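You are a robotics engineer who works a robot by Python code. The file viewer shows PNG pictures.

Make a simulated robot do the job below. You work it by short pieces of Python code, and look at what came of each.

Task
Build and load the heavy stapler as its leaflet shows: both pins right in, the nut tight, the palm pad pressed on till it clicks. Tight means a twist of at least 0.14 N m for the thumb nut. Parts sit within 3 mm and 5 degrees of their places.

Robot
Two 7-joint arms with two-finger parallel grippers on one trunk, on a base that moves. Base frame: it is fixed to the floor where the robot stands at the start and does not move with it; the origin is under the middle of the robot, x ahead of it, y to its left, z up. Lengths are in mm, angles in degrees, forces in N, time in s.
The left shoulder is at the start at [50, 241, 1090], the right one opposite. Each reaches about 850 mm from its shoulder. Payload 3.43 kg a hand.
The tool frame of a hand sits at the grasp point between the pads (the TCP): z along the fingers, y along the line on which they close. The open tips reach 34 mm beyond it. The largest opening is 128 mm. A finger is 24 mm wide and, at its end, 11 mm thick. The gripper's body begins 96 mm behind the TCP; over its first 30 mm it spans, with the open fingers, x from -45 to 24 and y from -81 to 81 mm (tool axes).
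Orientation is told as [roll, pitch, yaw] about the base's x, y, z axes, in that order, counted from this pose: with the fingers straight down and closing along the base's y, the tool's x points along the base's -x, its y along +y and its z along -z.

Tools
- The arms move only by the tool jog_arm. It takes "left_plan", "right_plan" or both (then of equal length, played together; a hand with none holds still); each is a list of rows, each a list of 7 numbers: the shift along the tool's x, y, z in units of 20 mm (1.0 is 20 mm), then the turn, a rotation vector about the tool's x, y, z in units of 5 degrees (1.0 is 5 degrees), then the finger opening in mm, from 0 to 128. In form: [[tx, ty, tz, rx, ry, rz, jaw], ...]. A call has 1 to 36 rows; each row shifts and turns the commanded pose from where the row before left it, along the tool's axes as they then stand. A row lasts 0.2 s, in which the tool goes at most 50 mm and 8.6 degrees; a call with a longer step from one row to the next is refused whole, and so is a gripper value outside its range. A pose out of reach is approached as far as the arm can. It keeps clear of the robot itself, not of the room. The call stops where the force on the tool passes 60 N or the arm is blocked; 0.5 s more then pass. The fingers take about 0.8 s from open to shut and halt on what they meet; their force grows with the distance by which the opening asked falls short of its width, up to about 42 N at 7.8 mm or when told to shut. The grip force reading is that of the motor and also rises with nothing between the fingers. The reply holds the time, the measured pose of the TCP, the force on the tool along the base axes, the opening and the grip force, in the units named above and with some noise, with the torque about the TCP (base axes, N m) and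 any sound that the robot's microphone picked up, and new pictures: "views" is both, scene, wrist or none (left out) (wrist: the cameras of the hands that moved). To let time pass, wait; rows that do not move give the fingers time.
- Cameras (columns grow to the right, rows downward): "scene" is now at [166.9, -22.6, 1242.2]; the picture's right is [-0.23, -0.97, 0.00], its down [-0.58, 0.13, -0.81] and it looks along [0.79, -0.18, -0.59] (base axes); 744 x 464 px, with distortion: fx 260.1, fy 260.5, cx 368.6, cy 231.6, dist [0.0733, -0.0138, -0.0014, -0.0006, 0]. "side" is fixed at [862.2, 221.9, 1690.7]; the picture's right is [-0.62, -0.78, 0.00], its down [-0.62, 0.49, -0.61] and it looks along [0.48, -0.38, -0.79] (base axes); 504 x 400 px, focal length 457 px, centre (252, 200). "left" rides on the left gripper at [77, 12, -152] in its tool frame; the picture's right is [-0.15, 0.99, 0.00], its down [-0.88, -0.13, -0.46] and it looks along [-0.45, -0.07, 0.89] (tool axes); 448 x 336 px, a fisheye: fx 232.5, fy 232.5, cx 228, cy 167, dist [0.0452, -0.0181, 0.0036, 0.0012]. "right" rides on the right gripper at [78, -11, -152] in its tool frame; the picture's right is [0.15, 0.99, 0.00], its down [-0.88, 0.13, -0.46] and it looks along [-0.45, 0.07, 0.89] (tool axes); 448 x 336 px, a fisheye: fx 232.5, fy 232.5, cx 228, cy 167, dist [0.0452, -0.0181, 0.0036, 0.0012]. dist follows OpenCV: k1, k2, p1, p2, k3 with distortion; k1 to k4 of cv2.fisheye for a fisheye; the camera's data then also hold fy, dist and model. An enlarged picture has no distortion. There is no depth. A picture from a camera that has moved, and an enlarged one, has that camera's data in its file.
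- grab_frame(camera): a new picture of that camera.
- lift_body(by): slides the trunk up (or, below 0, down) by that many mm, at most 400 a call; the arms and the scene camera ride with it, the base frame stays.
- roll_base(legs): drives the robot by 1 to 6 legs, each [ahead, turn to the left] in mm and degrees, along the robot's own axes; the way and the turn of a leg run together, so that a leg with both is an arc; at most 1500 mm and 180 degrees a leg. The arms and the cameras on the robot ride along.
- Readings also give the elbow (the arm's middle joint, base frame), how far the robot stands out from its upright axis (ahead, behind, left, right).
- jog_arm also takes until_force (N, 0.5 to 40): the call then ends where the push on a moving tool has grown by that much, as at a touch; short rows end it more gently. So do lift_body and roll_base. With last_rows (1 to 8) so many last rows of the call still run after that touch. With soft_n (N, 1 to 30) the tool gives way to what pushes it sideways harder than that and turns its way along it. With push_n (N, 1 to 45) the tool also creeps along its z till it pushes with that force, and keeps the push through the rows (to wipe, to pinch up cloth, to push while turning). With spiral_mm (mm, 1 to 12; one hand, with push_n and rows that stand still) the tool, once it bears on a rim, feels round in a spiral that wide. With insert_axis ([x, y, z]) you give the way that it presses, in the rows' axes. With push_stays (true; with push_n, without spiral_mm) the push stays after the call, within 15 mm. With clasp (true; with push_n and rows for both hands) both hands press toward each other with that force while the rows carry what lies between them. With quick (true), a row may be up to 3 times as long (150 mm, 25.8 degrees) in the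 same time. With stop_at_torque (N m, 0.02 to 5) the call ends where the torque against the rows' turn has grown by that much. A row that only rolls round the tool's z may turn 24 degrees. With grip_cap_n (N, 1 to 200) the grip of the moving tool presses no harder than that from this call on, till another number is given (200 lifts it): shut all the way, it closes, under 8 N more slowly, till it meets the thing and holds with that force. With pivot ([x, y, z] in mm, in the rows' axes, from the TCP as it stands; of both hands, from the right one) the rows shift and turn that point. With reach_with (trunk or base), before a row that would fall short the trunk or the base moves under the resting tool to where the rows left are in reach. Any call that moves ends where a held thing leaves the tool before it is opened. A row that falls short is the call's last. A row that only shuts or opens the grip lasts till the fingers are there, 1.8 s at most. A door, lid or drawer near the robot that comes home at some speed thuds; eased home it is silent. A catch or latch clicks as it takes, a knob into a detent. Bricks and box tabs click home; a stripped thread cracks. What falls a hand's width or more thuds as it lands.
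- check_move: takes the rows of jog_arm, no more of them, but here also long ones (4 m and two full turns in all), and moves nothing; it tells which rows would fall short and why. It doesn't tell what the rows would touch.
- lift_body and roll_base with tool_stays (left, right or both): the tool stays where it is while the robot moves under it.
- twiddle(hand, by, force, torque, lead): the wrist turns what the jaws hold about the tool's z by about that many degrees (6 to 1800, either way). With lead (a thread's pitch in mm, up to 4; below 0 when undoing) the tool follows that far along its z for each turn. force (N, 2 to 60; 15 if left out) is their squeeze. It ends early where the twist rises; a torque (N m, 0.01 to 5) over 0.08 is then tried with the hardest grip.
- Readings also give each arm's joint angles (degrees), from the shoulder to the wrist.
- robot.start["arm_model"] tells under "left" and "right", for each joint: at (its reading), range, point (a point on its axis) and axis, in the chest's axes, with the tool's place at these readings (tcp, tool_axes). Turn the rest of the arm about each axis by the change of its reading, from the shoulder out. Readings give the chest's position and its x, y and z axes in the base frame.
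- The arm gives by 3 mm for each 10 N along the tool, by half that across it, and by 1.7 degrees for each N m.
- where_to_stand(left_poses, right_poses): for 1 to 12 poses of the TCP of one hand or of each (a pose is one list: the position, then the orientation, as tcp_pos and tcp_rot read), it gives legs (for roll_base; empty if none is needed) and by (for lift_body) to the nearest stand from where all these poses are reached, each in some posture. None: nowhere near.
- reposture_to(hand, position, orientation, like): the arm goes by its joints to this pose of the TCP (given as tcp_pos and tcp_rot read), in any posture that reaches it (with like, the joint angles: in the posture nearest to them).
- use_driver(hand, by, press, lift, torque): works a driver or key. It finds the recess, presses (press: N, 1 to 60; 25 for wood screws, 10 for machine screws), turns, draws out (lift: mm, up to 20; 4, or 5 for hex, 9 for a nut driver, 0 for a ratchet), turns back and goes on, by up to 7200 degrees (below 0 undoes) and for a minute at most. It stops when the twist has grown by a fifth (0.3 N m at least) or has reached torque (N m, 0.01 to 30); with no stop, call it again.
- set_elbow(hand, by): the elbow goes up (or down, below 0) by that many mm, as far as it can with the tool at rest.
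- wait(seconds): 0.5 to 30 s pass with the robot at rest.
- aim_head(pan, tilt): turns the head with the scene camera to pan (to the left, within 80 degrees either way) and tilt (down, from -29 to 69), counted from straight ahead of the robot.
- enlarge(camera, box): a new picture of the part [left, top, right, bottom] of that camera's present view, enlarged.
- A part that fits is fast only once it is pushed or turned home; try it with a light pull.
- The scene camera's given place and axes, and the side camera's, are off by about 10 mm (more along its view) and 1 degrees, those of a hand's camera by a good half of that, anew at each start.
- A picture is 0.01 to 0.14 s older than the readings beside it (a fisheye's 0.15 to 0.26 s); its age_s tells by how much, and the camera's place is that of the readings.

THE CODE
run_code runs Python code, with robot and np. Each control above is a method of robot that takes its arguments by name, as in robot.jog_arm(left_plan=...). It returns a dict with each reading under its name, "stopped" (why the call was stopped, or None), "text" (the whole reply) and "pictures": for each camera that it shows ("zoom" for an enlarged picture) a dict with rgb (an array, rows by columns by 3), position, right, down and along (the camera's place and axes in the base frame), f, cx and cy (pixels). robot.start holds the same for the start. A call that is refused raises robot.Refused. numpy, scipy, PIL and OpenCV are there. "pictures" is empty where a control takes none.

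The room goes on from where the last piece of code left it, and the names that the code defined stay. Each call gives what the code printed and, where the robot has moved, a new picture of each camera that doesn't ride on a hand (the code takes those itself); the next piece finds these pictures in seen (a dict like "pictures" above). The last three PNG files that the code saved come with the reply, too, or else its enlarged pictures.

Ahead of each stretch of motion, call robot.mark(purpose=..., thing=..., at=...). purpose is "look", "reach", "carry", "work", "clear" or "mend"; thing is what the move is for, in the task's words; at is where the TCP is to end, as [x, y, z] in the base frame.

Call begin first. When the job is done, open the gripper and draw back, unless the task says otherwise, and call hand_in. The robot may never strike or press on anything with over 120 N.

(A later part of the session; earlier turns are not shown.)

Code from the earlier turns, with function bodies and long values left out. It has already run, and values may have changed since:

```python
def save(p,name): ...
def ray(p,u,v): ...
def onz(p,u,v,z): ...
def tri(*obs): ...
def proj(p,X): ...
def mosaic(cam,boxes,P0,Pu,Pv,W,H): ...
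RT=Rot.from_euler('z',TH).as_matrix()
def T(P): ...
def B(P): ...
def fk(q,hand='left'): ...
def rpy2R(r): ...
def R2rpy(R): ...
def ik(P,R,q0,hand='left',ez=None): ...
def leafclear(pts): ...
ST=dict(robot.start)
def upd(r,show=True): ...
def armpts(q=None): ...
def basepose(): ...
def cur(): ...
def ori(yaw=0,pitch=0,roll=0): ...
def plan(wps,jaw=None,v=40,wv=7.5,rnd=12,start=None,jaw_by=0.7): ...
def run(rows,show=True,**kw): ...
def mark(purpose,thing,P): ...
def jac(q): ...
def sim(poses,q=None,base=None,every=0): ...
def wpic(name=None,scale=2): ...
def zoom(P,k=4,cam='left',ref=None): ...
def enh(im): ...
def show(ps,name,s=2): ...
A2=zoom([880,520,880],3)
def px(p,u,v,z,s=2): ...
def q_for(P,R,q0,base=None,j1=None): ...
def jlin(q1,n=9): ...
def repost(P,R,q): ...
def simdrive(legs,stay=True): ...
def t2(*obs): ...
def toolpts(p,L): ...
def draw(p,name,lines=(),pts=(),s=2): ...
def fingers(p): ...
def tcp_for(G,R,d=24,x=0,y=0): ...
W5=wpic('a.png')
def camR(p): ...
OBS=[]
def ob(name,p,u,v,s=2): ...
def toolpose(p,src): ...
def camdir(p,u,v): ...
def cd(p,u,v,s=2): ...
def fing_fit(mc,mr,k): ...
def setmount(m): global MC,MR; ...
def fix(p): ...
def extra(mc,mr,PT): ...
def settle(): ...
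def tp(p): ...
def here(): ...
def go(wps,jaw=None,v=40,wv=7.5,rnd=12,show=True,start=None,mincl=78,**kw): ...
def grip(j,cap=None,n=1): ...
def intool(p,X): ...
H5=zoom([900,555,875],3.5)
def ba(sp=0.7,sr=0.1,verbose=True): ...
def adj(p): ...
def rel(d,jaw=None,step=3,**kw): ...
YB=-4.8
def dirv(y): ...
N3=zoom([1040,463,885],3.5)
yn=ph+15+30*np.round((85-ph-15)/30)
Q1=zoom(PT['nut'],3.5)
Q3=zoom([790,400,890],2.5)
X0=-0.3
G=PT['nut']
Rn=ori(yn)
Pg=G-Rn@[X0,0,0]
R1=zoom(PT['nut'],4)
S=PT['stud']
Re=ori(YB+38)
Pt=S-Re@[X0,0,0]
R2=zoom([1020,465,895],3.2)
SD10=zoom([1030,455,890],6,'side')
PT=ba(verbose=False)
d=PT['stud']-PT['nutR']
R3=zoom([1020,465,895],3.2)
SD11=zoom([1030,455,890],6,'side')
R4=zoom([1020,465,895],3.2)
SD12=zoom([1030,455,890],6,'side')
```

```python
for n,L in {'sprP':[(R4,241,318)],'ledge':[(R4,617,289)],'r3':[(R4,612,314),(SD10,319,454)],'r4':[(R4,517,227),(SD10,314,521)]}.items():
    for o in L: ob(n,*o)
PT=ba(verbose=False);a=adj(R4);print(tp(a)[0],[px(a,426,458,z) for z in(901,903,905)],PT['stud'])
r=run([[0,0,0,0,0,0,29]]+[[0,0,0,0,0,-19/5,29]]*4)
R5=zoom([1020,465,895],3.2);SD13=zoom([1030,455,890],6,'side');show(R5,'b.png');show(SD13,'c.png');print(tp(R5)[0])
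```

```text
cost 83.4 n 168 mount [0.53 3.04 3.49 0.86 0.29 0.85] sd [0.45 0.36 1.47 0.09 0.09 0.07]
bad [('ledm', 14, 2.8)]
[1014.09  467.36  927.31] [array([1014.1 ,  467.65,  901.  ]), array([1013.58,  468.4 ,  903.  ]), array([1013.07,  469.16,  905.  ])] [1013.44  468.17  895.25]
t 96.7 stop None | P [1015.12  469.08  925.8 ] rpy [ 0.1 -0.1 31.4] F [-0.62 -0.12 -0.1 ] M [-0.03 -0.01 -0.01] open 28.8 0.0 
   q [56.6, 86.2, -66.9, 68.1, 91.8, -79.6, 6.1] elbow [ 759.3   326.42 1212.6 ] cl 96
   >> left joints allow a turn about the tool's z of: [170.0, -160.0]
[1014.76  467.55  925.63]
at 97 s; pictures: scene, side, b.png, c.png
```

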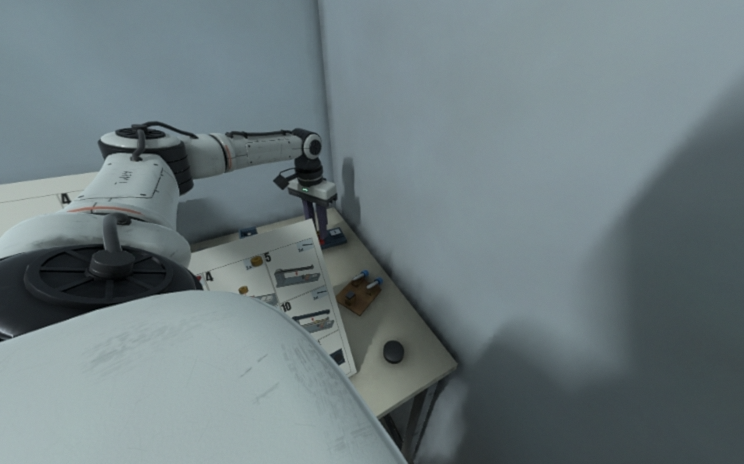

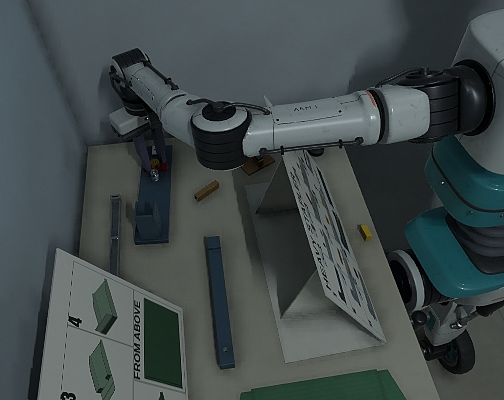

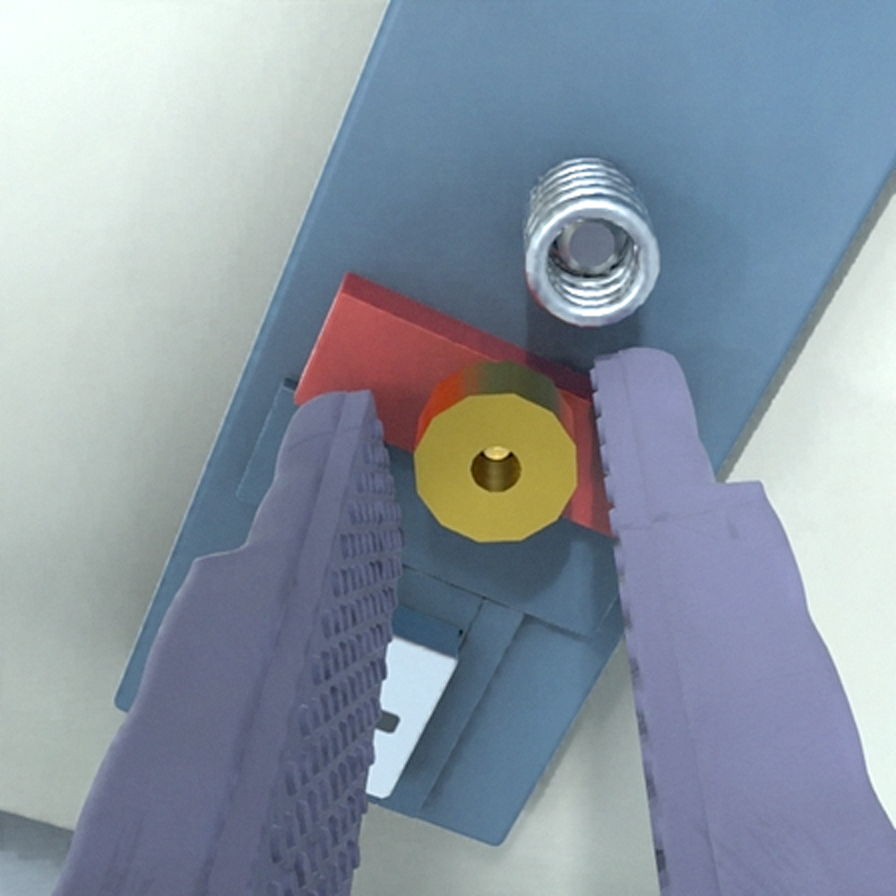

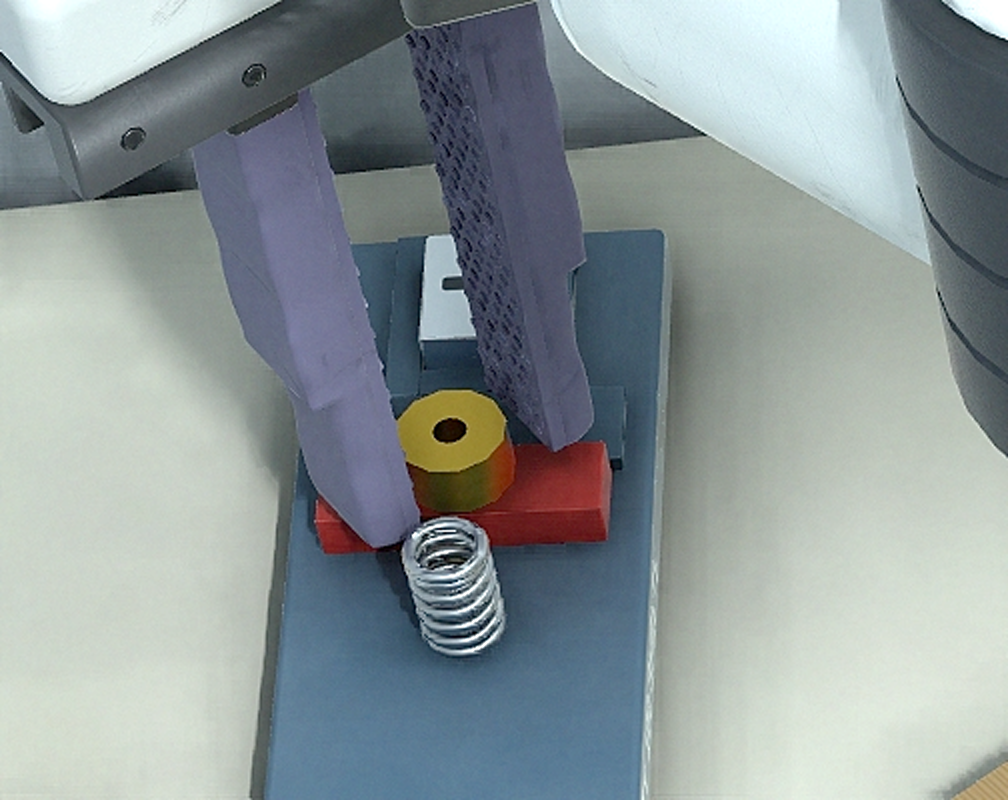

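```python
for n,L in {'nut5':[(R5,496,468),(SD13,450,430)],'peg':[(R5,588,243)],'r2':[(R5,343,288)],'ledm2':[(R5,236,497)]}.items():
    for o in L: ob(n,*o)
PT=ba(verbose=False);a=adj(R5);e=intool(a,PT['nut5']);print(PT['nut5'],tp(a)[0],e)
def brief(r): print(r['clock'],(r['stopped'] or '')[:90],T(r['left_tcp_pos']),round(r['left_tcp_rot'][2]+29.5,1),'F',np.array(r['left_wrist_force'])@RT,'M',r['left_torque'],r['left_opening'],r['left_finger_force'],r['left_joint angles'][:2],r['left_elbow'][2],[l for l in r['text'].split('\n') if 'sound' in l or 'heard' in l])
first=[[e[0]*.8/20,e[1]*.8/20,0,0,0,0,29]]
for i in range(3):
    r=run(first+[[0,0,0,0,0,0,0]],False,grip_cap_n=12);first=[];brief(r)
    r=run([[0,0,.04/20,0,0,12.5/5,0]]*6,False,stop_at_torque=0.1);brief(r)
    if r['stopped']: break
    r=run([[0,0,0,0,0,0,29]]+[[0,0,0,0,0,-18.75/5,29]]*4,False);brief(r)
print(r['text'])
R6=zoom([1020,465,895],3.2);SD14=zoom([1030,455,890],6,'side');show(R6,'b.png');show(SD14,'c.png')
```

```text
cost 145.9 n 173 mount [0.38 3.11 3.43 0.86 0.31 0.92] sd [0.44 0.35 1.47 0.09 0.09 0.07]
bad [('peg', 6, 3.3), ('peg', 7, 2.7), ('ledm', 14, 3.1), ('ledm2', 14, 2.7), ('peg', 16, 2.9), ('peg', 18, 5.7), ('ledm2', 18, 5.7)]
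[1012.17  467.95  904.78] [1014.16  468.09  926.09] [ 1.79  0.85 21.31]
98.0  [1012.76  467.98  926.5 ] 31.4 F [-0.19  0.12  0.4 ] M [0.02, -0.01, 0.05] 21.0 11.3 [56.3, 86.8] 1218.8 []
99.6  [1013.03  467.9   926.3 ] -43.7 F [0.48 1.19 0.1 ] M [0.0, -0.03, 0.04] 21.1 11.6 [54.0, 86.3] 1214.9 []
101.3  [1012.89  467.94  926.2 ] 31.5 F [0.64 0.7  0.3 ] M [-0.02, 0.0, 0.01] 29.3 0.0 [51.7, 86.4] 1213.7 []
102.4  [1012.85  467.8   926.3 ] 31.1 F [-0.35 -0.2   0.4 ] M [-0.09, -0.02, 0.0] 21.0 11.7 [51.6, 86.5] 1213.7 []
104.1  [1012.84  468.02  926.1 ] -43.9 F [-0.9  -0.85 -0.4 ] M [0.02, 0.0, 0.0] 20.9 11.3 [49.5, 86.2] 1213.9 []
106.0  [1014.36  468.19  925.1 ] 31.5 F [ 0.79 -0.59 -0.4 ] M [0.0, 0.02, 0.0] 29.1 0.0 [47.5, 86.2] 1210.3 []
107.1  [1014.17  467.51  925.1 ] 31.1 F [0.77 2.5  1.  ] M [0.11, -0.1, -0.01] 20.1 11.1 [47.6, 86.0] 1212.4 []
108.8  [1013.92  467.14  926.6 ] -44.1 F [ 0.11 -0.4   0.5 ] M [0.03, 0.0, 0.06] 19.8 11.0 [45.4, 86.2] 1211.3 []
110.5  [1013.14  468.31  926.4 ] 31.7 F [-0.1   0.17  0.4 ] M [-0.02, -0.01, -0.03] 28.9 0.0 [43.6, 86.2] 1208.7 []
clock: 110.5
left_tcp_pos: [1568.4, -46.3, 926.4]
left_tcp_rot: [-0.3, -0.3, 2.2]
left_wrist_force: [0.0, 0.2, 0.4]
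left_torque: [-0.02, -0.01, -0.03]
left_opening: 28.9
left_finger_force: 0.0
left_joint angles: [43.6, 86.2, -52.9, 68.2, 91.1, -80.2, 6.1]
left_elbow: [1271.0, -43.4, 1208.7]
right_tcp_pos: [939.3, -850.5, 406.8]
right_tcp_rot: [-16.8, 0.8, 70.6]
right_wrist_force: [0.3, -0.2, 0.3]
right_torque: [0.01, -0.01, -0.02]
right_opening: 128.0
right_finger_force: 0.0
right_joint angles: [-15.1, 8.9, -3.8, 25.1, -37.8, 9.6, -48.2]
right_elbow: [857.0, -780.0, 930.9]
left joints allow a turn about the tool's z of: [170.0, -160.0]
trunk travel left (down, up): [-401.0, 0.0]
robot x, y, heading: [977.4, -517.5, -22.7]
stands out: [408.0, 280.0, 733.0, 424.0]
chest position: [980.6, -518.8, 1230.2]
chest axes: [[0.9214, -0.3887, -0.0001], [0.3887, 0.9214, 0.0], [0.0001, 0.0, 1.0]]
head pan, tilt: [54.9, 38.0]
at 110 s; pictures: scene, side, b.png, c.png
```

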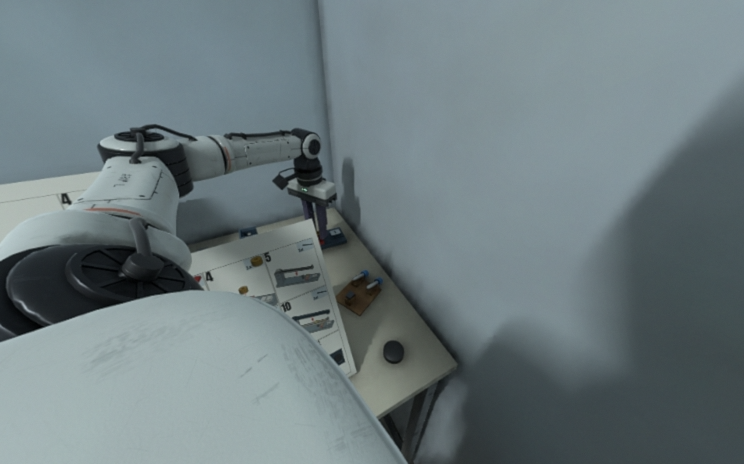

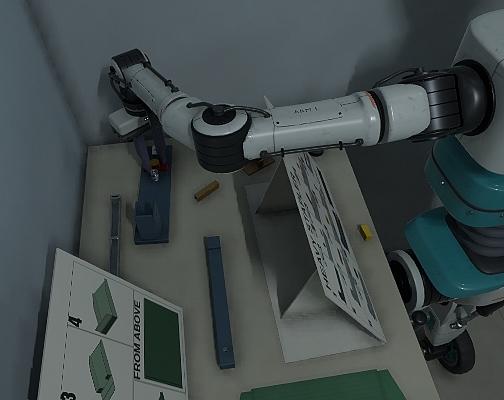

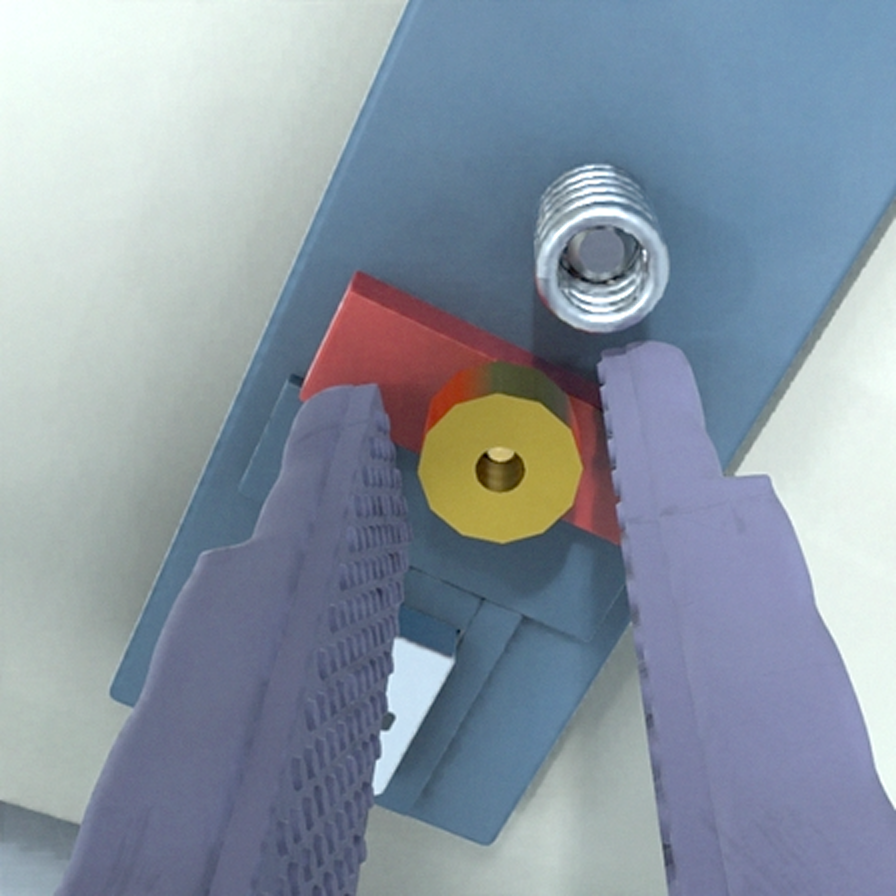

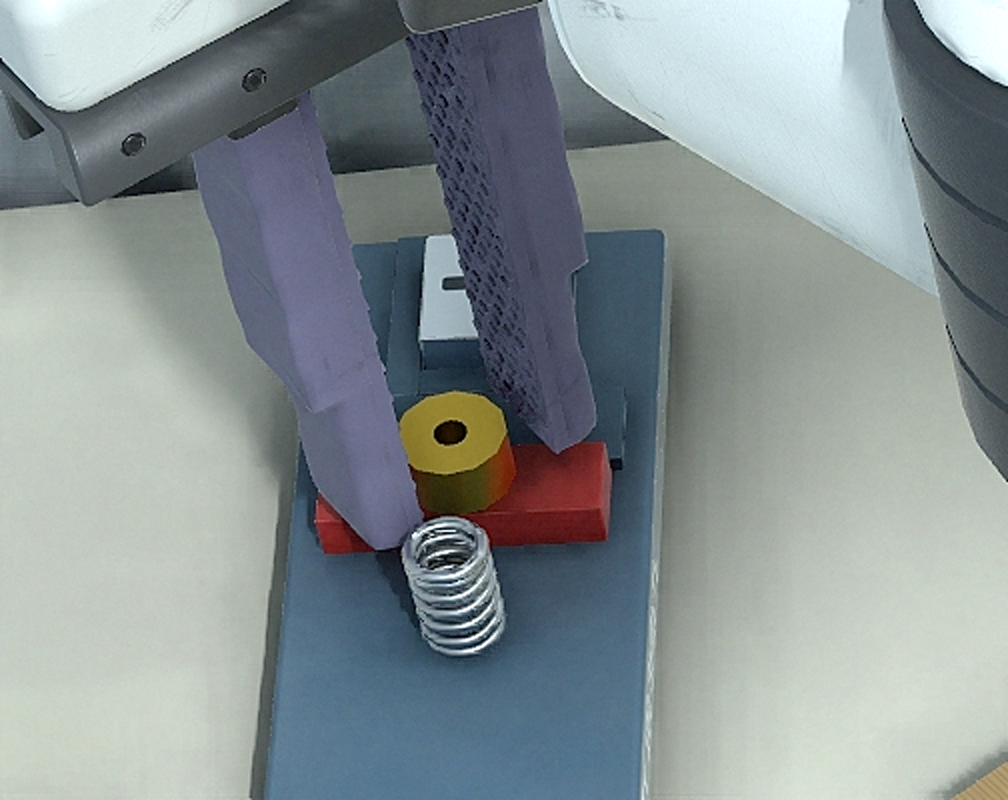

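```python
OBS[:]=[o for o in OBS if o[1] is not R5 and o[1] is not R4]
PT=ba(verbose=False)
for i in range(7):
    r=run([[0,0,0,0,0,0,0]],False,grip_cap_n=12)
    r=run([[0,0,.03/20,0,0,12.5/5,0]]*6,False,stop_at_torque=0.1);brief(r)
    if r['stopped'] or abs(r['left_torque'][2])>0.1 or r['left_elbow'][2]<1197: break
    r=run([[0,0,0,0,0,0,29]]+[[0,0,0,0,0,-18.75/5,29]]*4,False)
upd(robot.wait(seconds=0.5))
R6=zoom([1020,465,895],3.2);SD15=zoom([1030,455,890],6,'side');show(R6,'b.png');show(SD15,'c.png')
```

```text
cost 77.6 n 162 mount [0.43 3.06 3.63 0.87 0.28 0.85] sd [0.47 0.36 1.48 0.1  0.09 0.07]
bad [('ledm', 14, 2.8)]
113.4  [1013.16  467.06  925.3 ] -43.9 F [-0.67 -0.03 -0.3 ] M [-0.02, -0.04, 0.02] 21.4 11.4 [42.1, 85.8] 1210.5 []
118.4  [1012.98  467.18  925.  ] -43.9 F [ 0.71  0.17 -1.  ] M [-0.01, 0.0, -0.01] 21.4 11.0 [38.7, 85.8] 1209.2 []
123.0  [1013.06  467.23  924.9 ] -44.1 F [-0.27  0.08  0.  ] M [0.05, 0.01, 0.01] 20.0 10.1 [35.9, 85.5] 1205.8 []
128.5  [1014.44  468.24  924.4 ] -43.8 F [ 0.   0.  -2.2] M [0.0, -0.05, 0.0] 20.7 11.7 [33.5, 85.2] 1200.7 []
134.2  [1014.02  468.58  924.6 ] -43.9 F [-0.62 -0.12  0.1 ] M [0.02, -0.03, 0.03] 21.4 11.5 [31.1, 85.1] 1203.4 []
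139.3  [1012.87  467.58  927.2 ] -44.0 F [ 0.01 -0.22 -0.7 ] M [-0.02, 0.03, -0.01] 19.7 11.0 [29.1, 84.9] 1205.3 []
143.9  [1012.92  467.49  926.9 ] -43.9 F [-0.06 -0.5   0.4 ] M [-0.06, 0.08, 0.03] 21.2 10.9 [27.0, 84.8] 1200.1 []
t 146.3 stop None | P [1012.84  468.02  927.  ] rpy [-0.2 -0.2 31.2] F [-0.01 -0.58  0.6 ] M [-0.03 -0.01  0.02] open 29.1 0.1 
   q [26.3, 84.4, -32.2, 68.3, 87.5, -82.6, 5.8] elbow [ 753.77  323.4  1202.3 ] cl 86
   >> left_mean force: [0.13, -0.18, -0.17]
   >> right_mean force: [-0.35, -0.21, -0.09]
at 146 s; pictures: scene, side, b.png, c.png
```

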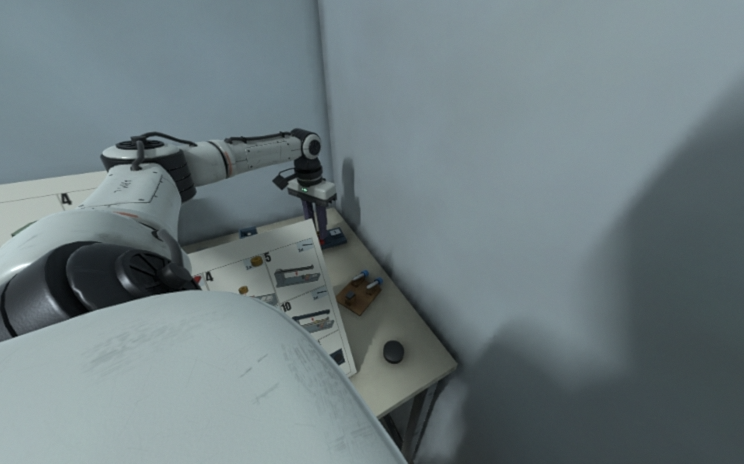

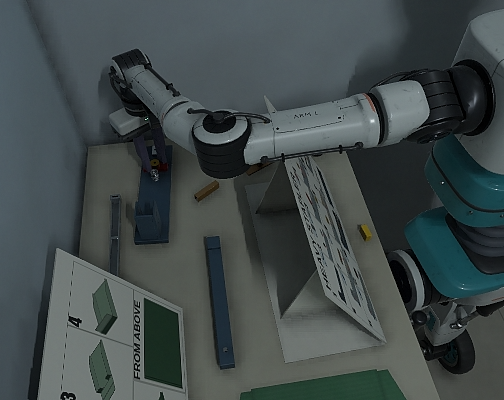

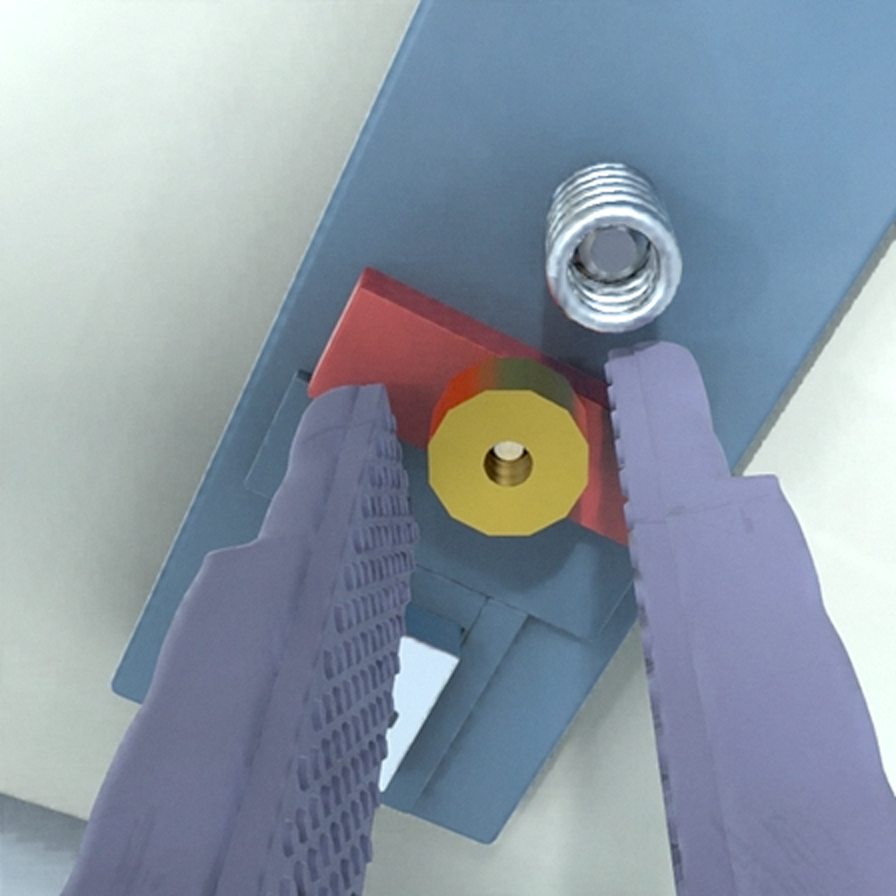

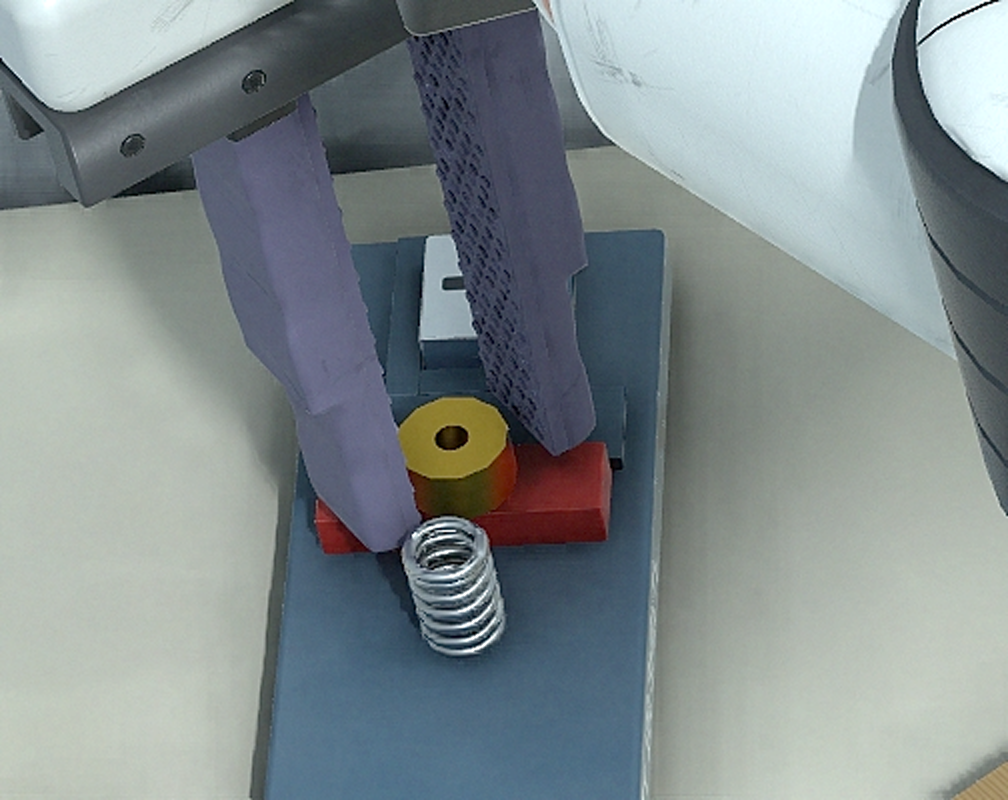

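```python
for i in range(8):
    r=run([[0,0,0,0,0,0,0]],False,grip_cap_n=12)
    r=run([[0,0,.03/20,0,0,12.5/5,0]]*6,False,stop_at_torque=0.1);brief(r)
    if r['stopped'] or abs(r['left_torque'][2])>0.1 or r['left_elbow'][2]<1190: break
    r=run([[0,0,0,0,0,0,29]]+[[0,0,0,0,0,-18.75/5,29]]*4,False)
upd(robot.wait(seconds=0.5))
R6=zoom([1020,465,895],3.2);SD15=zoom([1030,455,890],6,'side');show(R6,'b.png');show(SD15,'c.png')
```

```text
149.0  [1013.31  466.79  925.7 ] -43.9 F [-0.73  0.28 -0.8 ] M [-0.02, 0.02, 0.02] 21.3 11.0 [30.9, 84.8] 1201.2 []
153.8  [1013.17  466.83  925.4 ] -43.6 F [-0.8  -1.03  0.  ] M [0.0, 0.02, 0.02] 19.8 9.9 [28.8, 84.7] 1203.1 []
159.1  [1013.63  467.44  924.9 ] -44.1 F [ 1.71 -0.99  0.7 ] M [-0.07, -0.07, -0.01] 21.2 11.6 [27.2, 84.3] 1197.6 []
163.7 stopped in row 6 (left hand): the torque grew by the amount asked; the commanded pose is n [1014.01  467.99  925.8 ] -37.2 F [-0.58  0.01  0.6 ] M [-0.03, 0.05, -0.03] 20.0 6.7 [29.0, 85.0] 1203.9 []
t 164.2 stop None | P [1014.01  467.99  925.8 ] rpy [  0.1  -0.3 -37.2] F [ 0.    0.81 -0.3 ] M [-0.03 -0.03 -0.03] open 20.1 11.8 
   q [29.0, 85.0, -35.9, 68.3, 88.7, -81.9, -62.8] elbow [ 751.64  323.11 1203.9 ] cl 88
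   >> left_mean force: [0.49, -0.41, 0.03]
   >> right_mean force: [0.0, -0.31, 0.26]
at 164 s; pictures: scene, side, b.png, c.png
```

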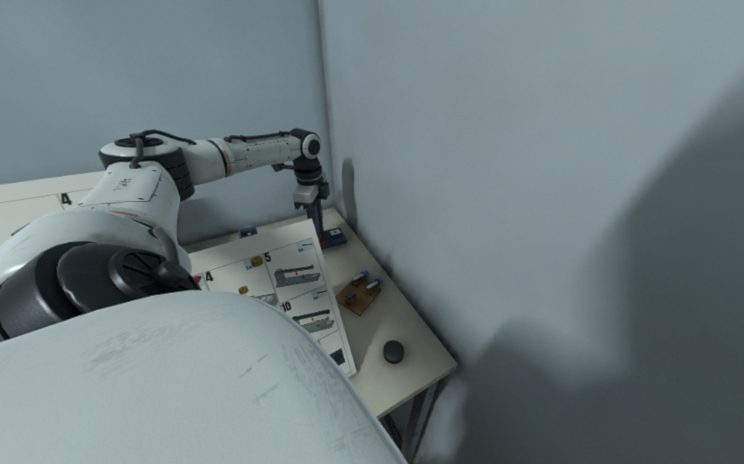

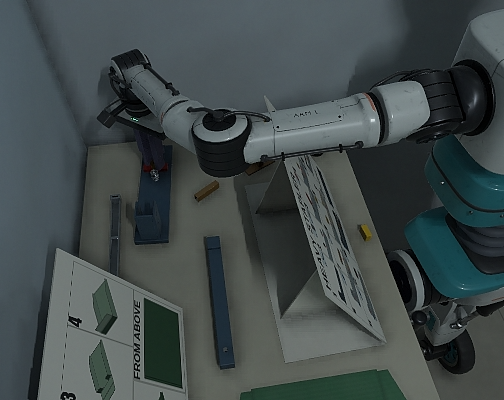

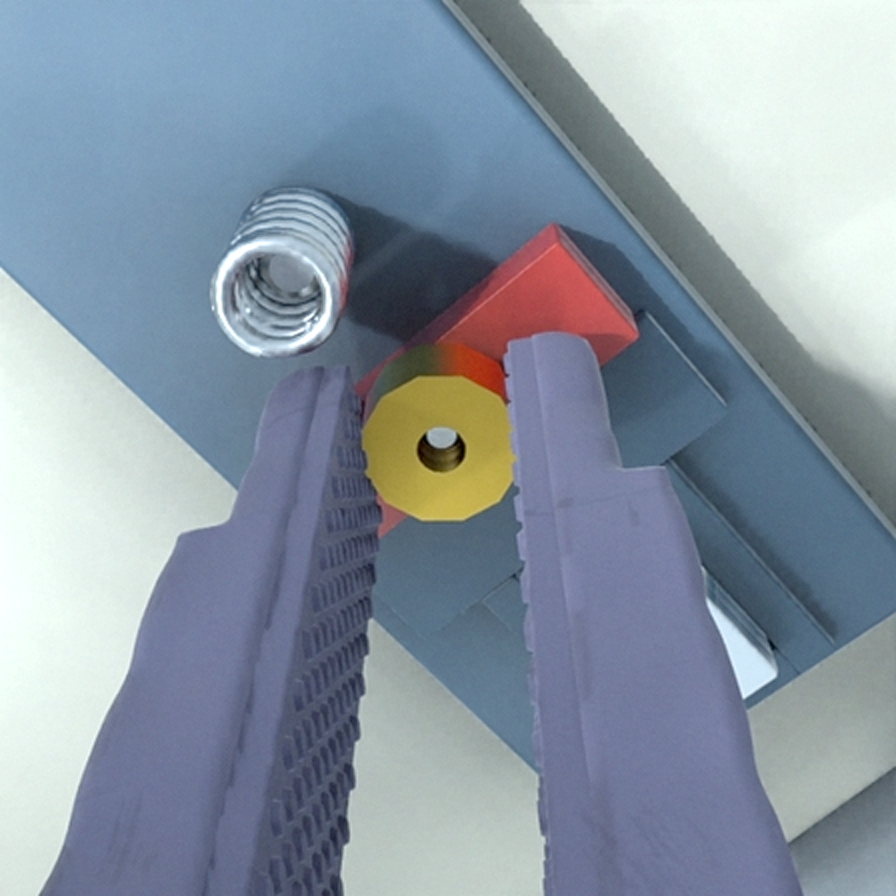

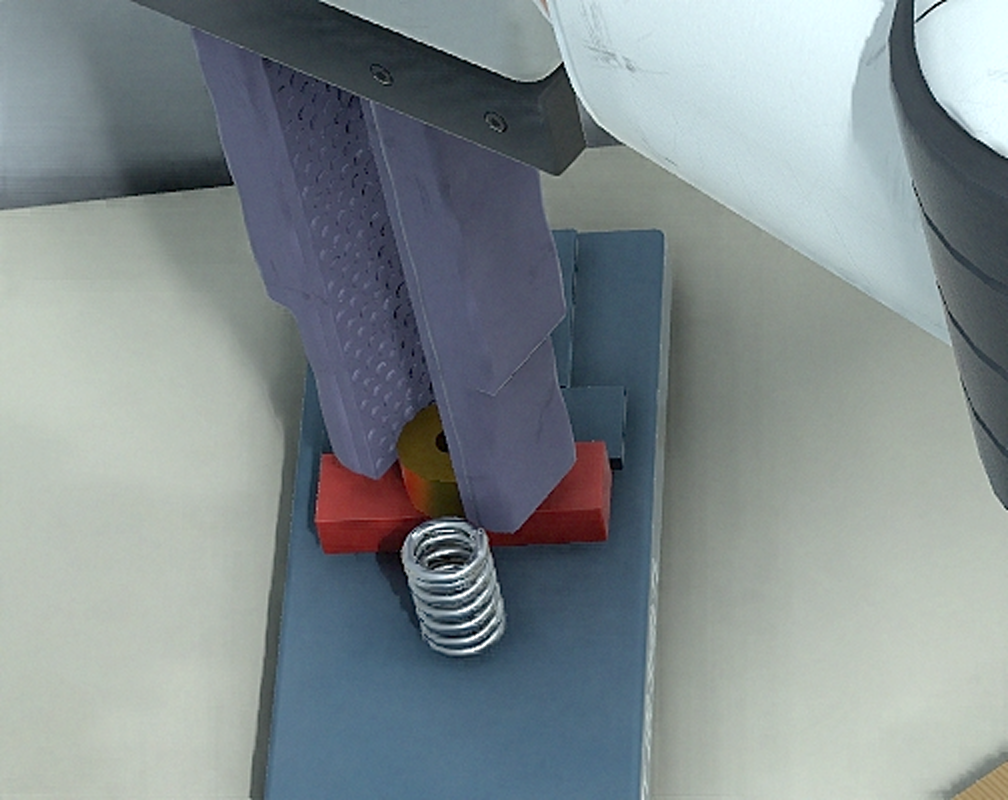

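```python
r=run([[0,0,0,0,0,0,29]]+[[0,0,0,0,0,-20/5,29]]*3,False)
r=run([[0,0,0,0,0,0,0]],False,grip_cap_n=30);brief(r)
settle();T1=zoom([1020,465,895],3.2)
r=run([[0,0,0,0,0,2/5,0]]*32,False,stop_at_torque=0.2);brief(r);print(r['stopped'])
ms=[upd(robot.wait(seconds=0.5),False)['left_torque'][2] for i in range(2)];print(ms)
T2=zoom([1020,465,895],3.2);SD16=zoom([1030,455,890],6,'side');show([T1,T2],'b.png');show(SD16,'c.png')
```

```text
167.0  [1014.05  468.13  926.3 ] 22.8 F [-0.89 -0.05 -0.1 ] M [0.12, -0.02, -0.01] 20.6 24.2 [27.9, 85.2] 1206.0 []
171.3 stopped in row 12 (left hand): the torque grew by the amount asked; the commanded pose is  [1014.53  468.29  926.3 ] 0.8 F [0.78 0.44 1.3 ] M [-0.04, -0.01, -0.09] 19.5 24.0 [27.8, 84.9] 1204.9 []
stopped in row 12 (left hand): the torque grew by the amount asked; the commanded pose is now the measured one
[-0.07, -0.08]
at 172 s; pictures: scene, side, b.png, c.png
```

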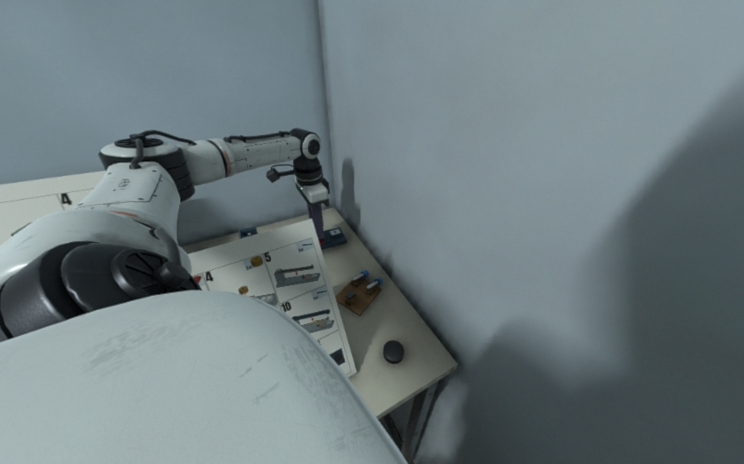

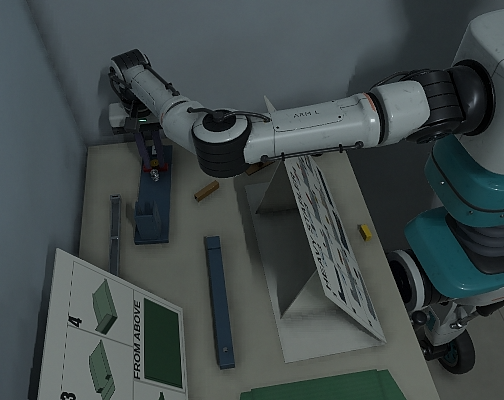

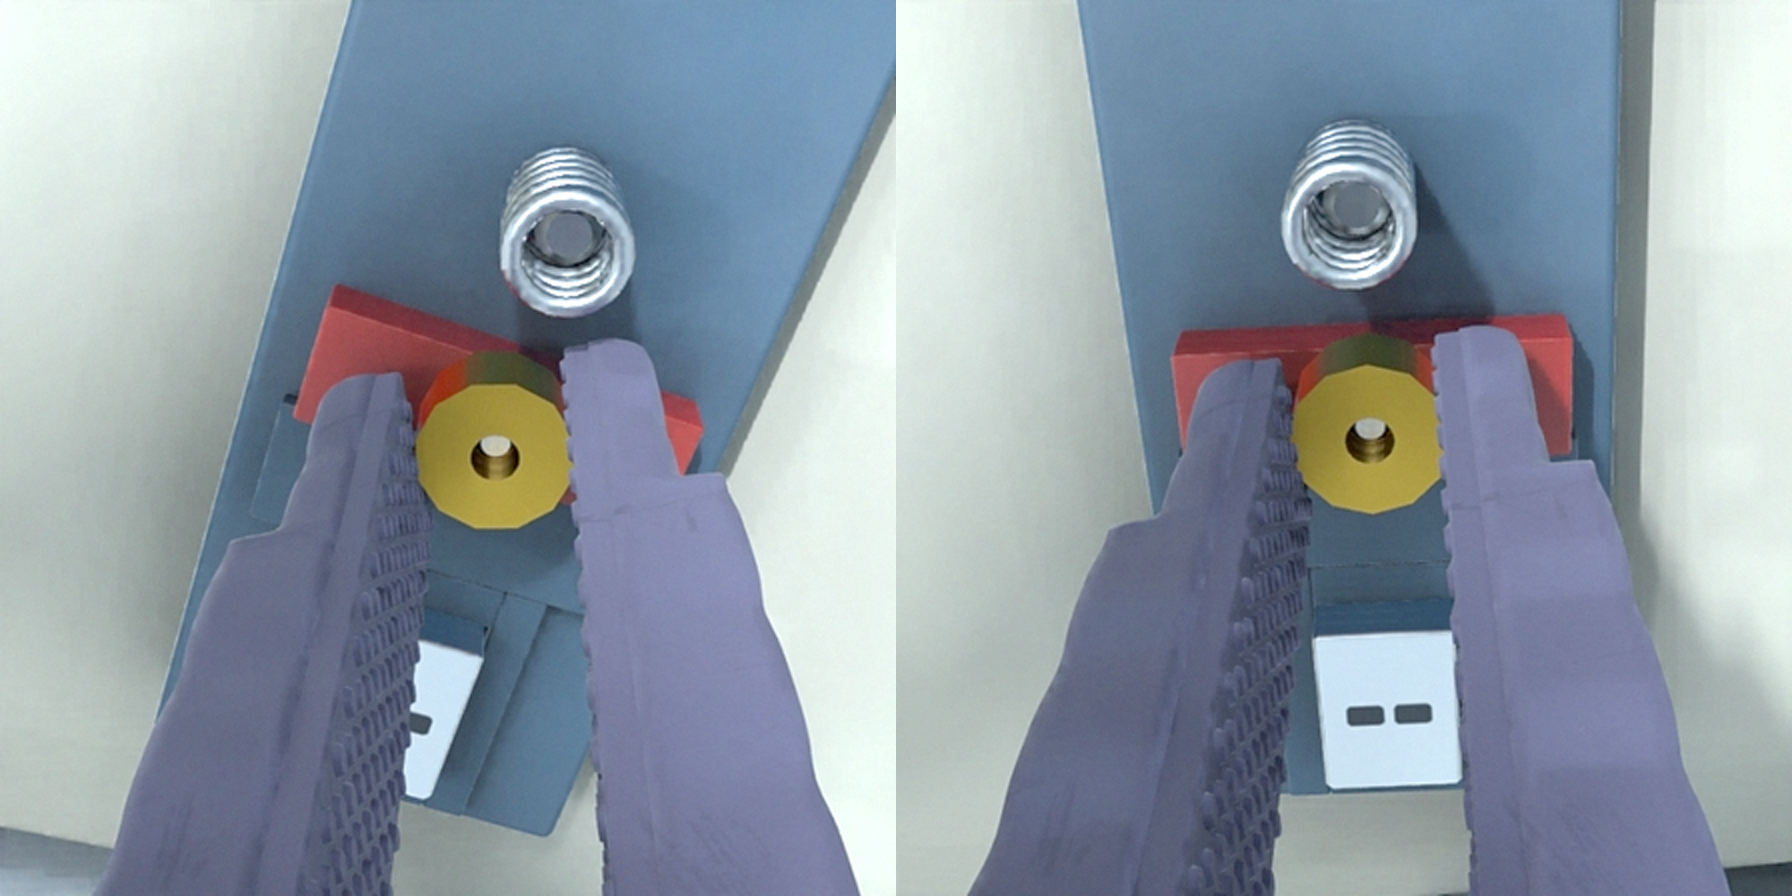

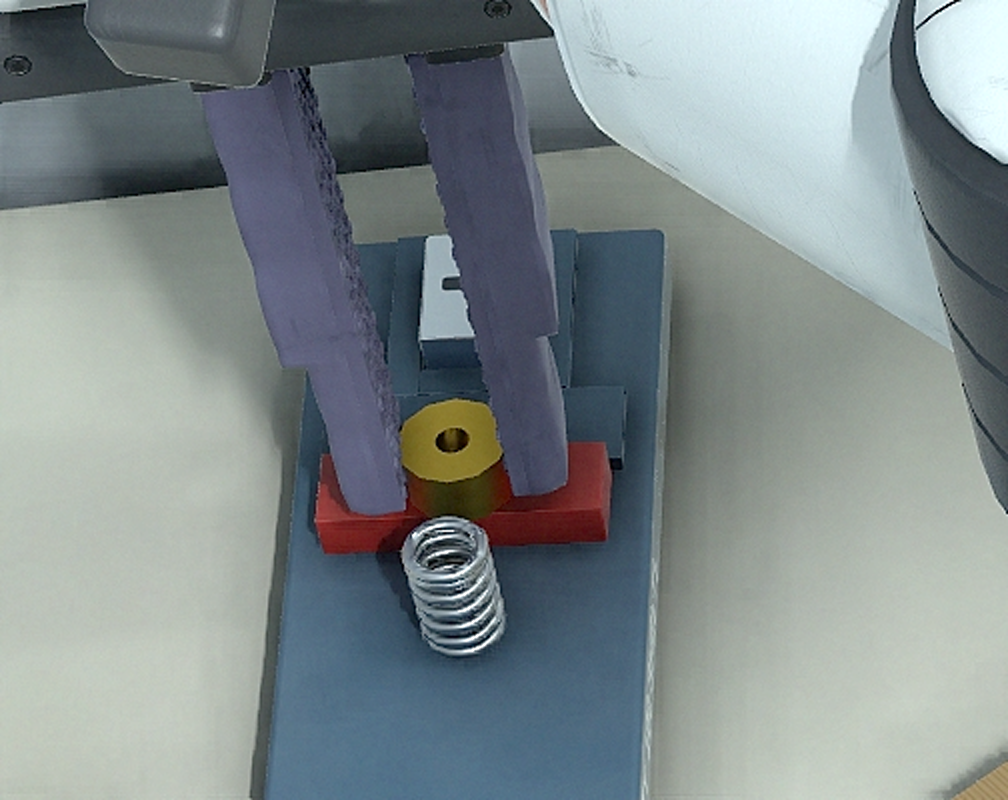

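```python
for i in range(8):
    r=run([[0,0,0,0,0,1.5/5,0]],False,grip_cap_n=42)
    m=np.mean([r['left_torque'][2],upd(robot.wait(seconds=0.5),False)['left_torque'][2]]);brief(r);print('  twist',m)
    if m>0.17: break
T3=zoom([1020,465,895],3.2);SD17=zoom([1030,455,890],6,'side');show([T2,T3],'b.png');show([SD16,SD17],'c.png')
```

```text
173.1  [1014.53  468.29  926.3 ] 0.0 F [-0.03  0.67 -0.2 ] M [0.04, 0.04, 0.25] 19.1 42.1 [27.9, 84.8] 1204.9 []
  twist 0.195
at 174 s; pictures: scene, side, b.png
```

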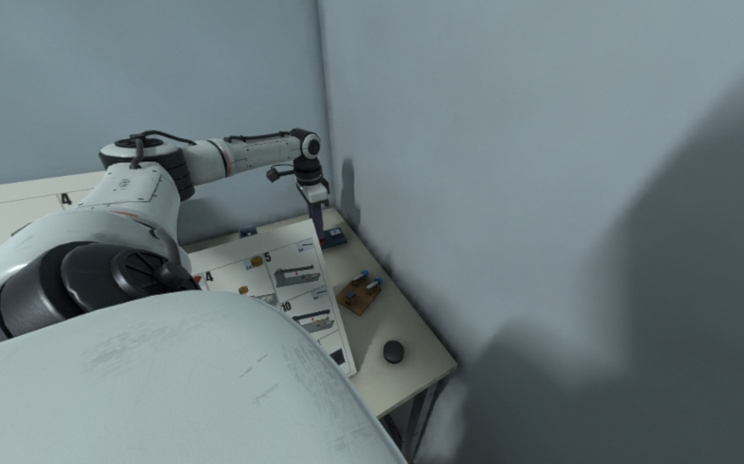

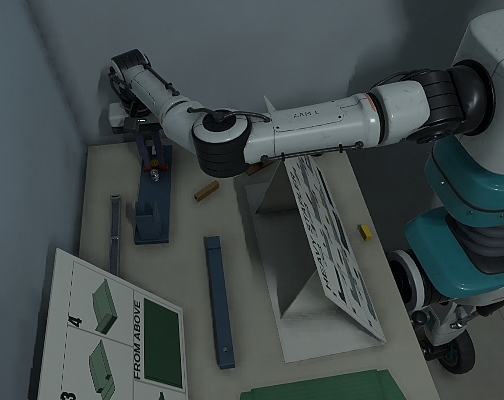

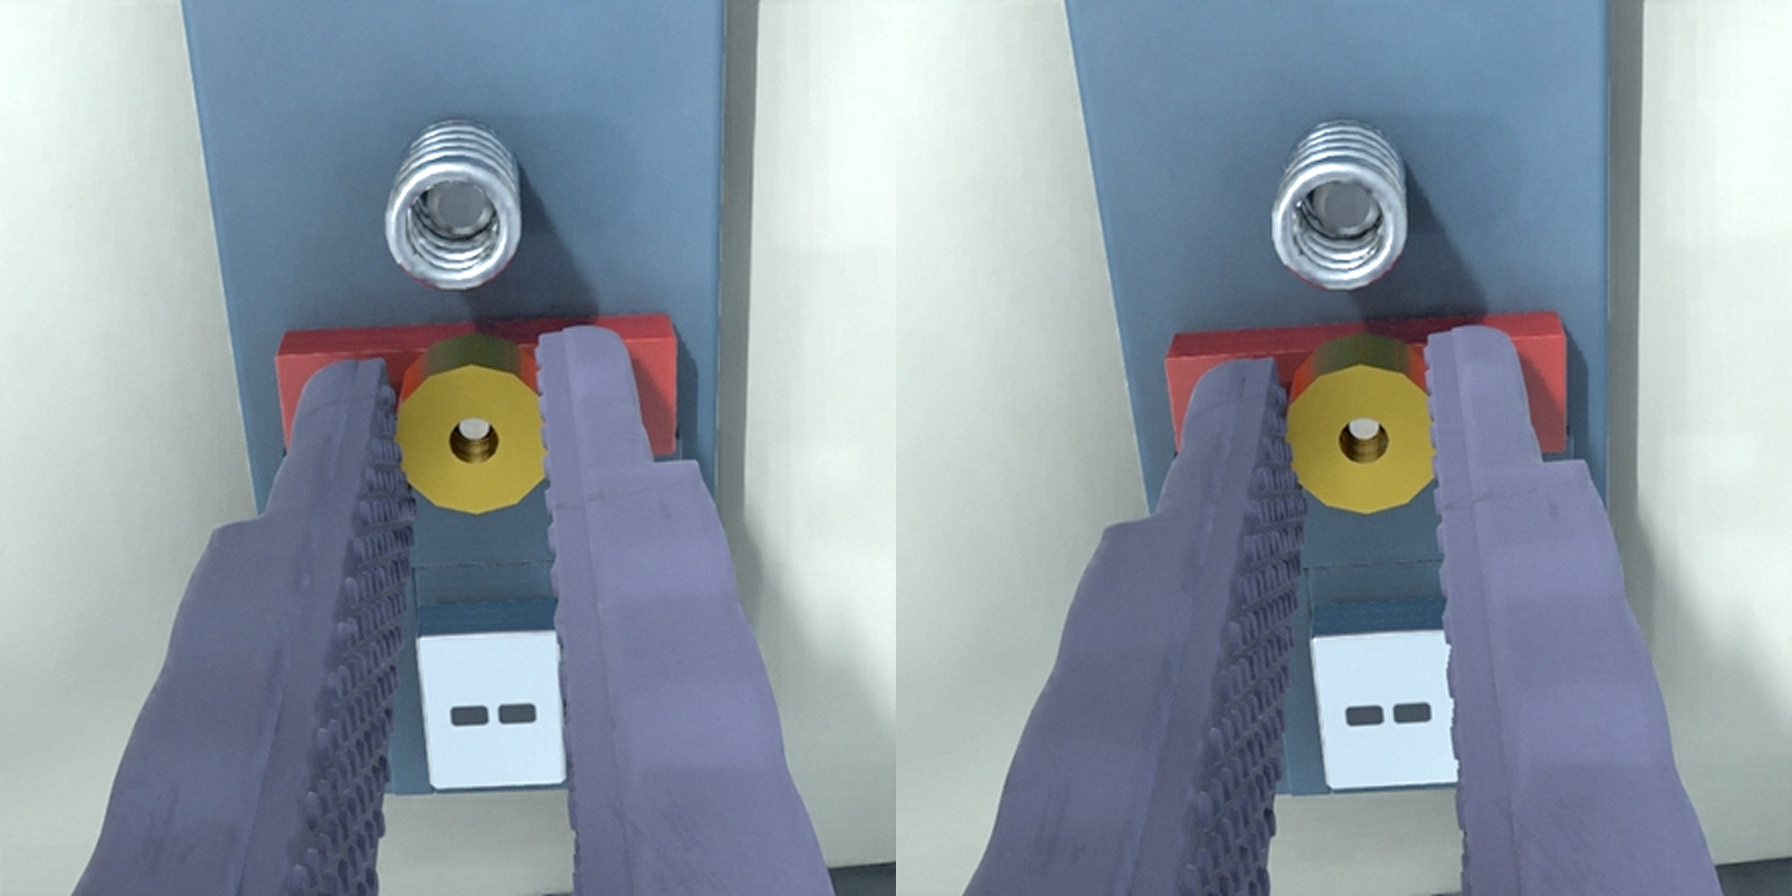

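```python
mark('clear','thumb nut',[1005,472,985])
grip(36)
Z1=zoom(here()[0]+[0,0,130],3.2,'side');s=dict(adj(Z1));s['tool']=fix(wpic())['tool']
def box(p,x0,x1,y,z0,z1): return [toolpts(p,[[x0,y,z],[x1,y,z],[x1,-y,z],[x0,-y,z],[x0,y,z]]) for z in(z0,z1)]
draw(s,'a.png',box(s,-24,24,81,-96,-150))
w=fix(W5);print([px(w,*uv,880) for uv in[(579,299),(630,295),(633,349),(585,356)]],'table back edge',px(w,720,330,861),px(adj(A2),700,600,861),px(adj(A2),724,50,861))
show(H5,'b.png');Z2=zoom([1100,640,880],4,'scene');show(Z2,'c.png',1.5)
```

```text
t 174.4 stop None | P [1014.48  468.38  926.3 ] rpy [-0.2 -0.4 -0.4] F [ 1.11 -0.75 -1.3 ] M [0.02 0.01 0.02] open 36.2 0.0 
   q [27.9, 84.9, -34.5, 68.2, 88.5, -82.0, -26.2] elbow [ 754.41  321.46 1204.9 ] cl 88
   >> left_mean force: [0.04, 0.05, -0.07]
   >> right_mean force: [0.09, -0.16, -0.28]
   >> left joints allow a turn about the tool's z of: [140.0, -190.0]
[array([697.67, 550.29, 880.  ]), array([699.05, 577.69, 880.  ]), array([727.77, 576.8 , 880.  ]), array([727.83, 550.36, 880.  ])] table back edge [728.87 638.84 861.  ] [949.88 639.99 861.  ] [749.3  639.77 861.  ]
at 174 s; pictures: scene, side, a.png, b.png, c.png
```

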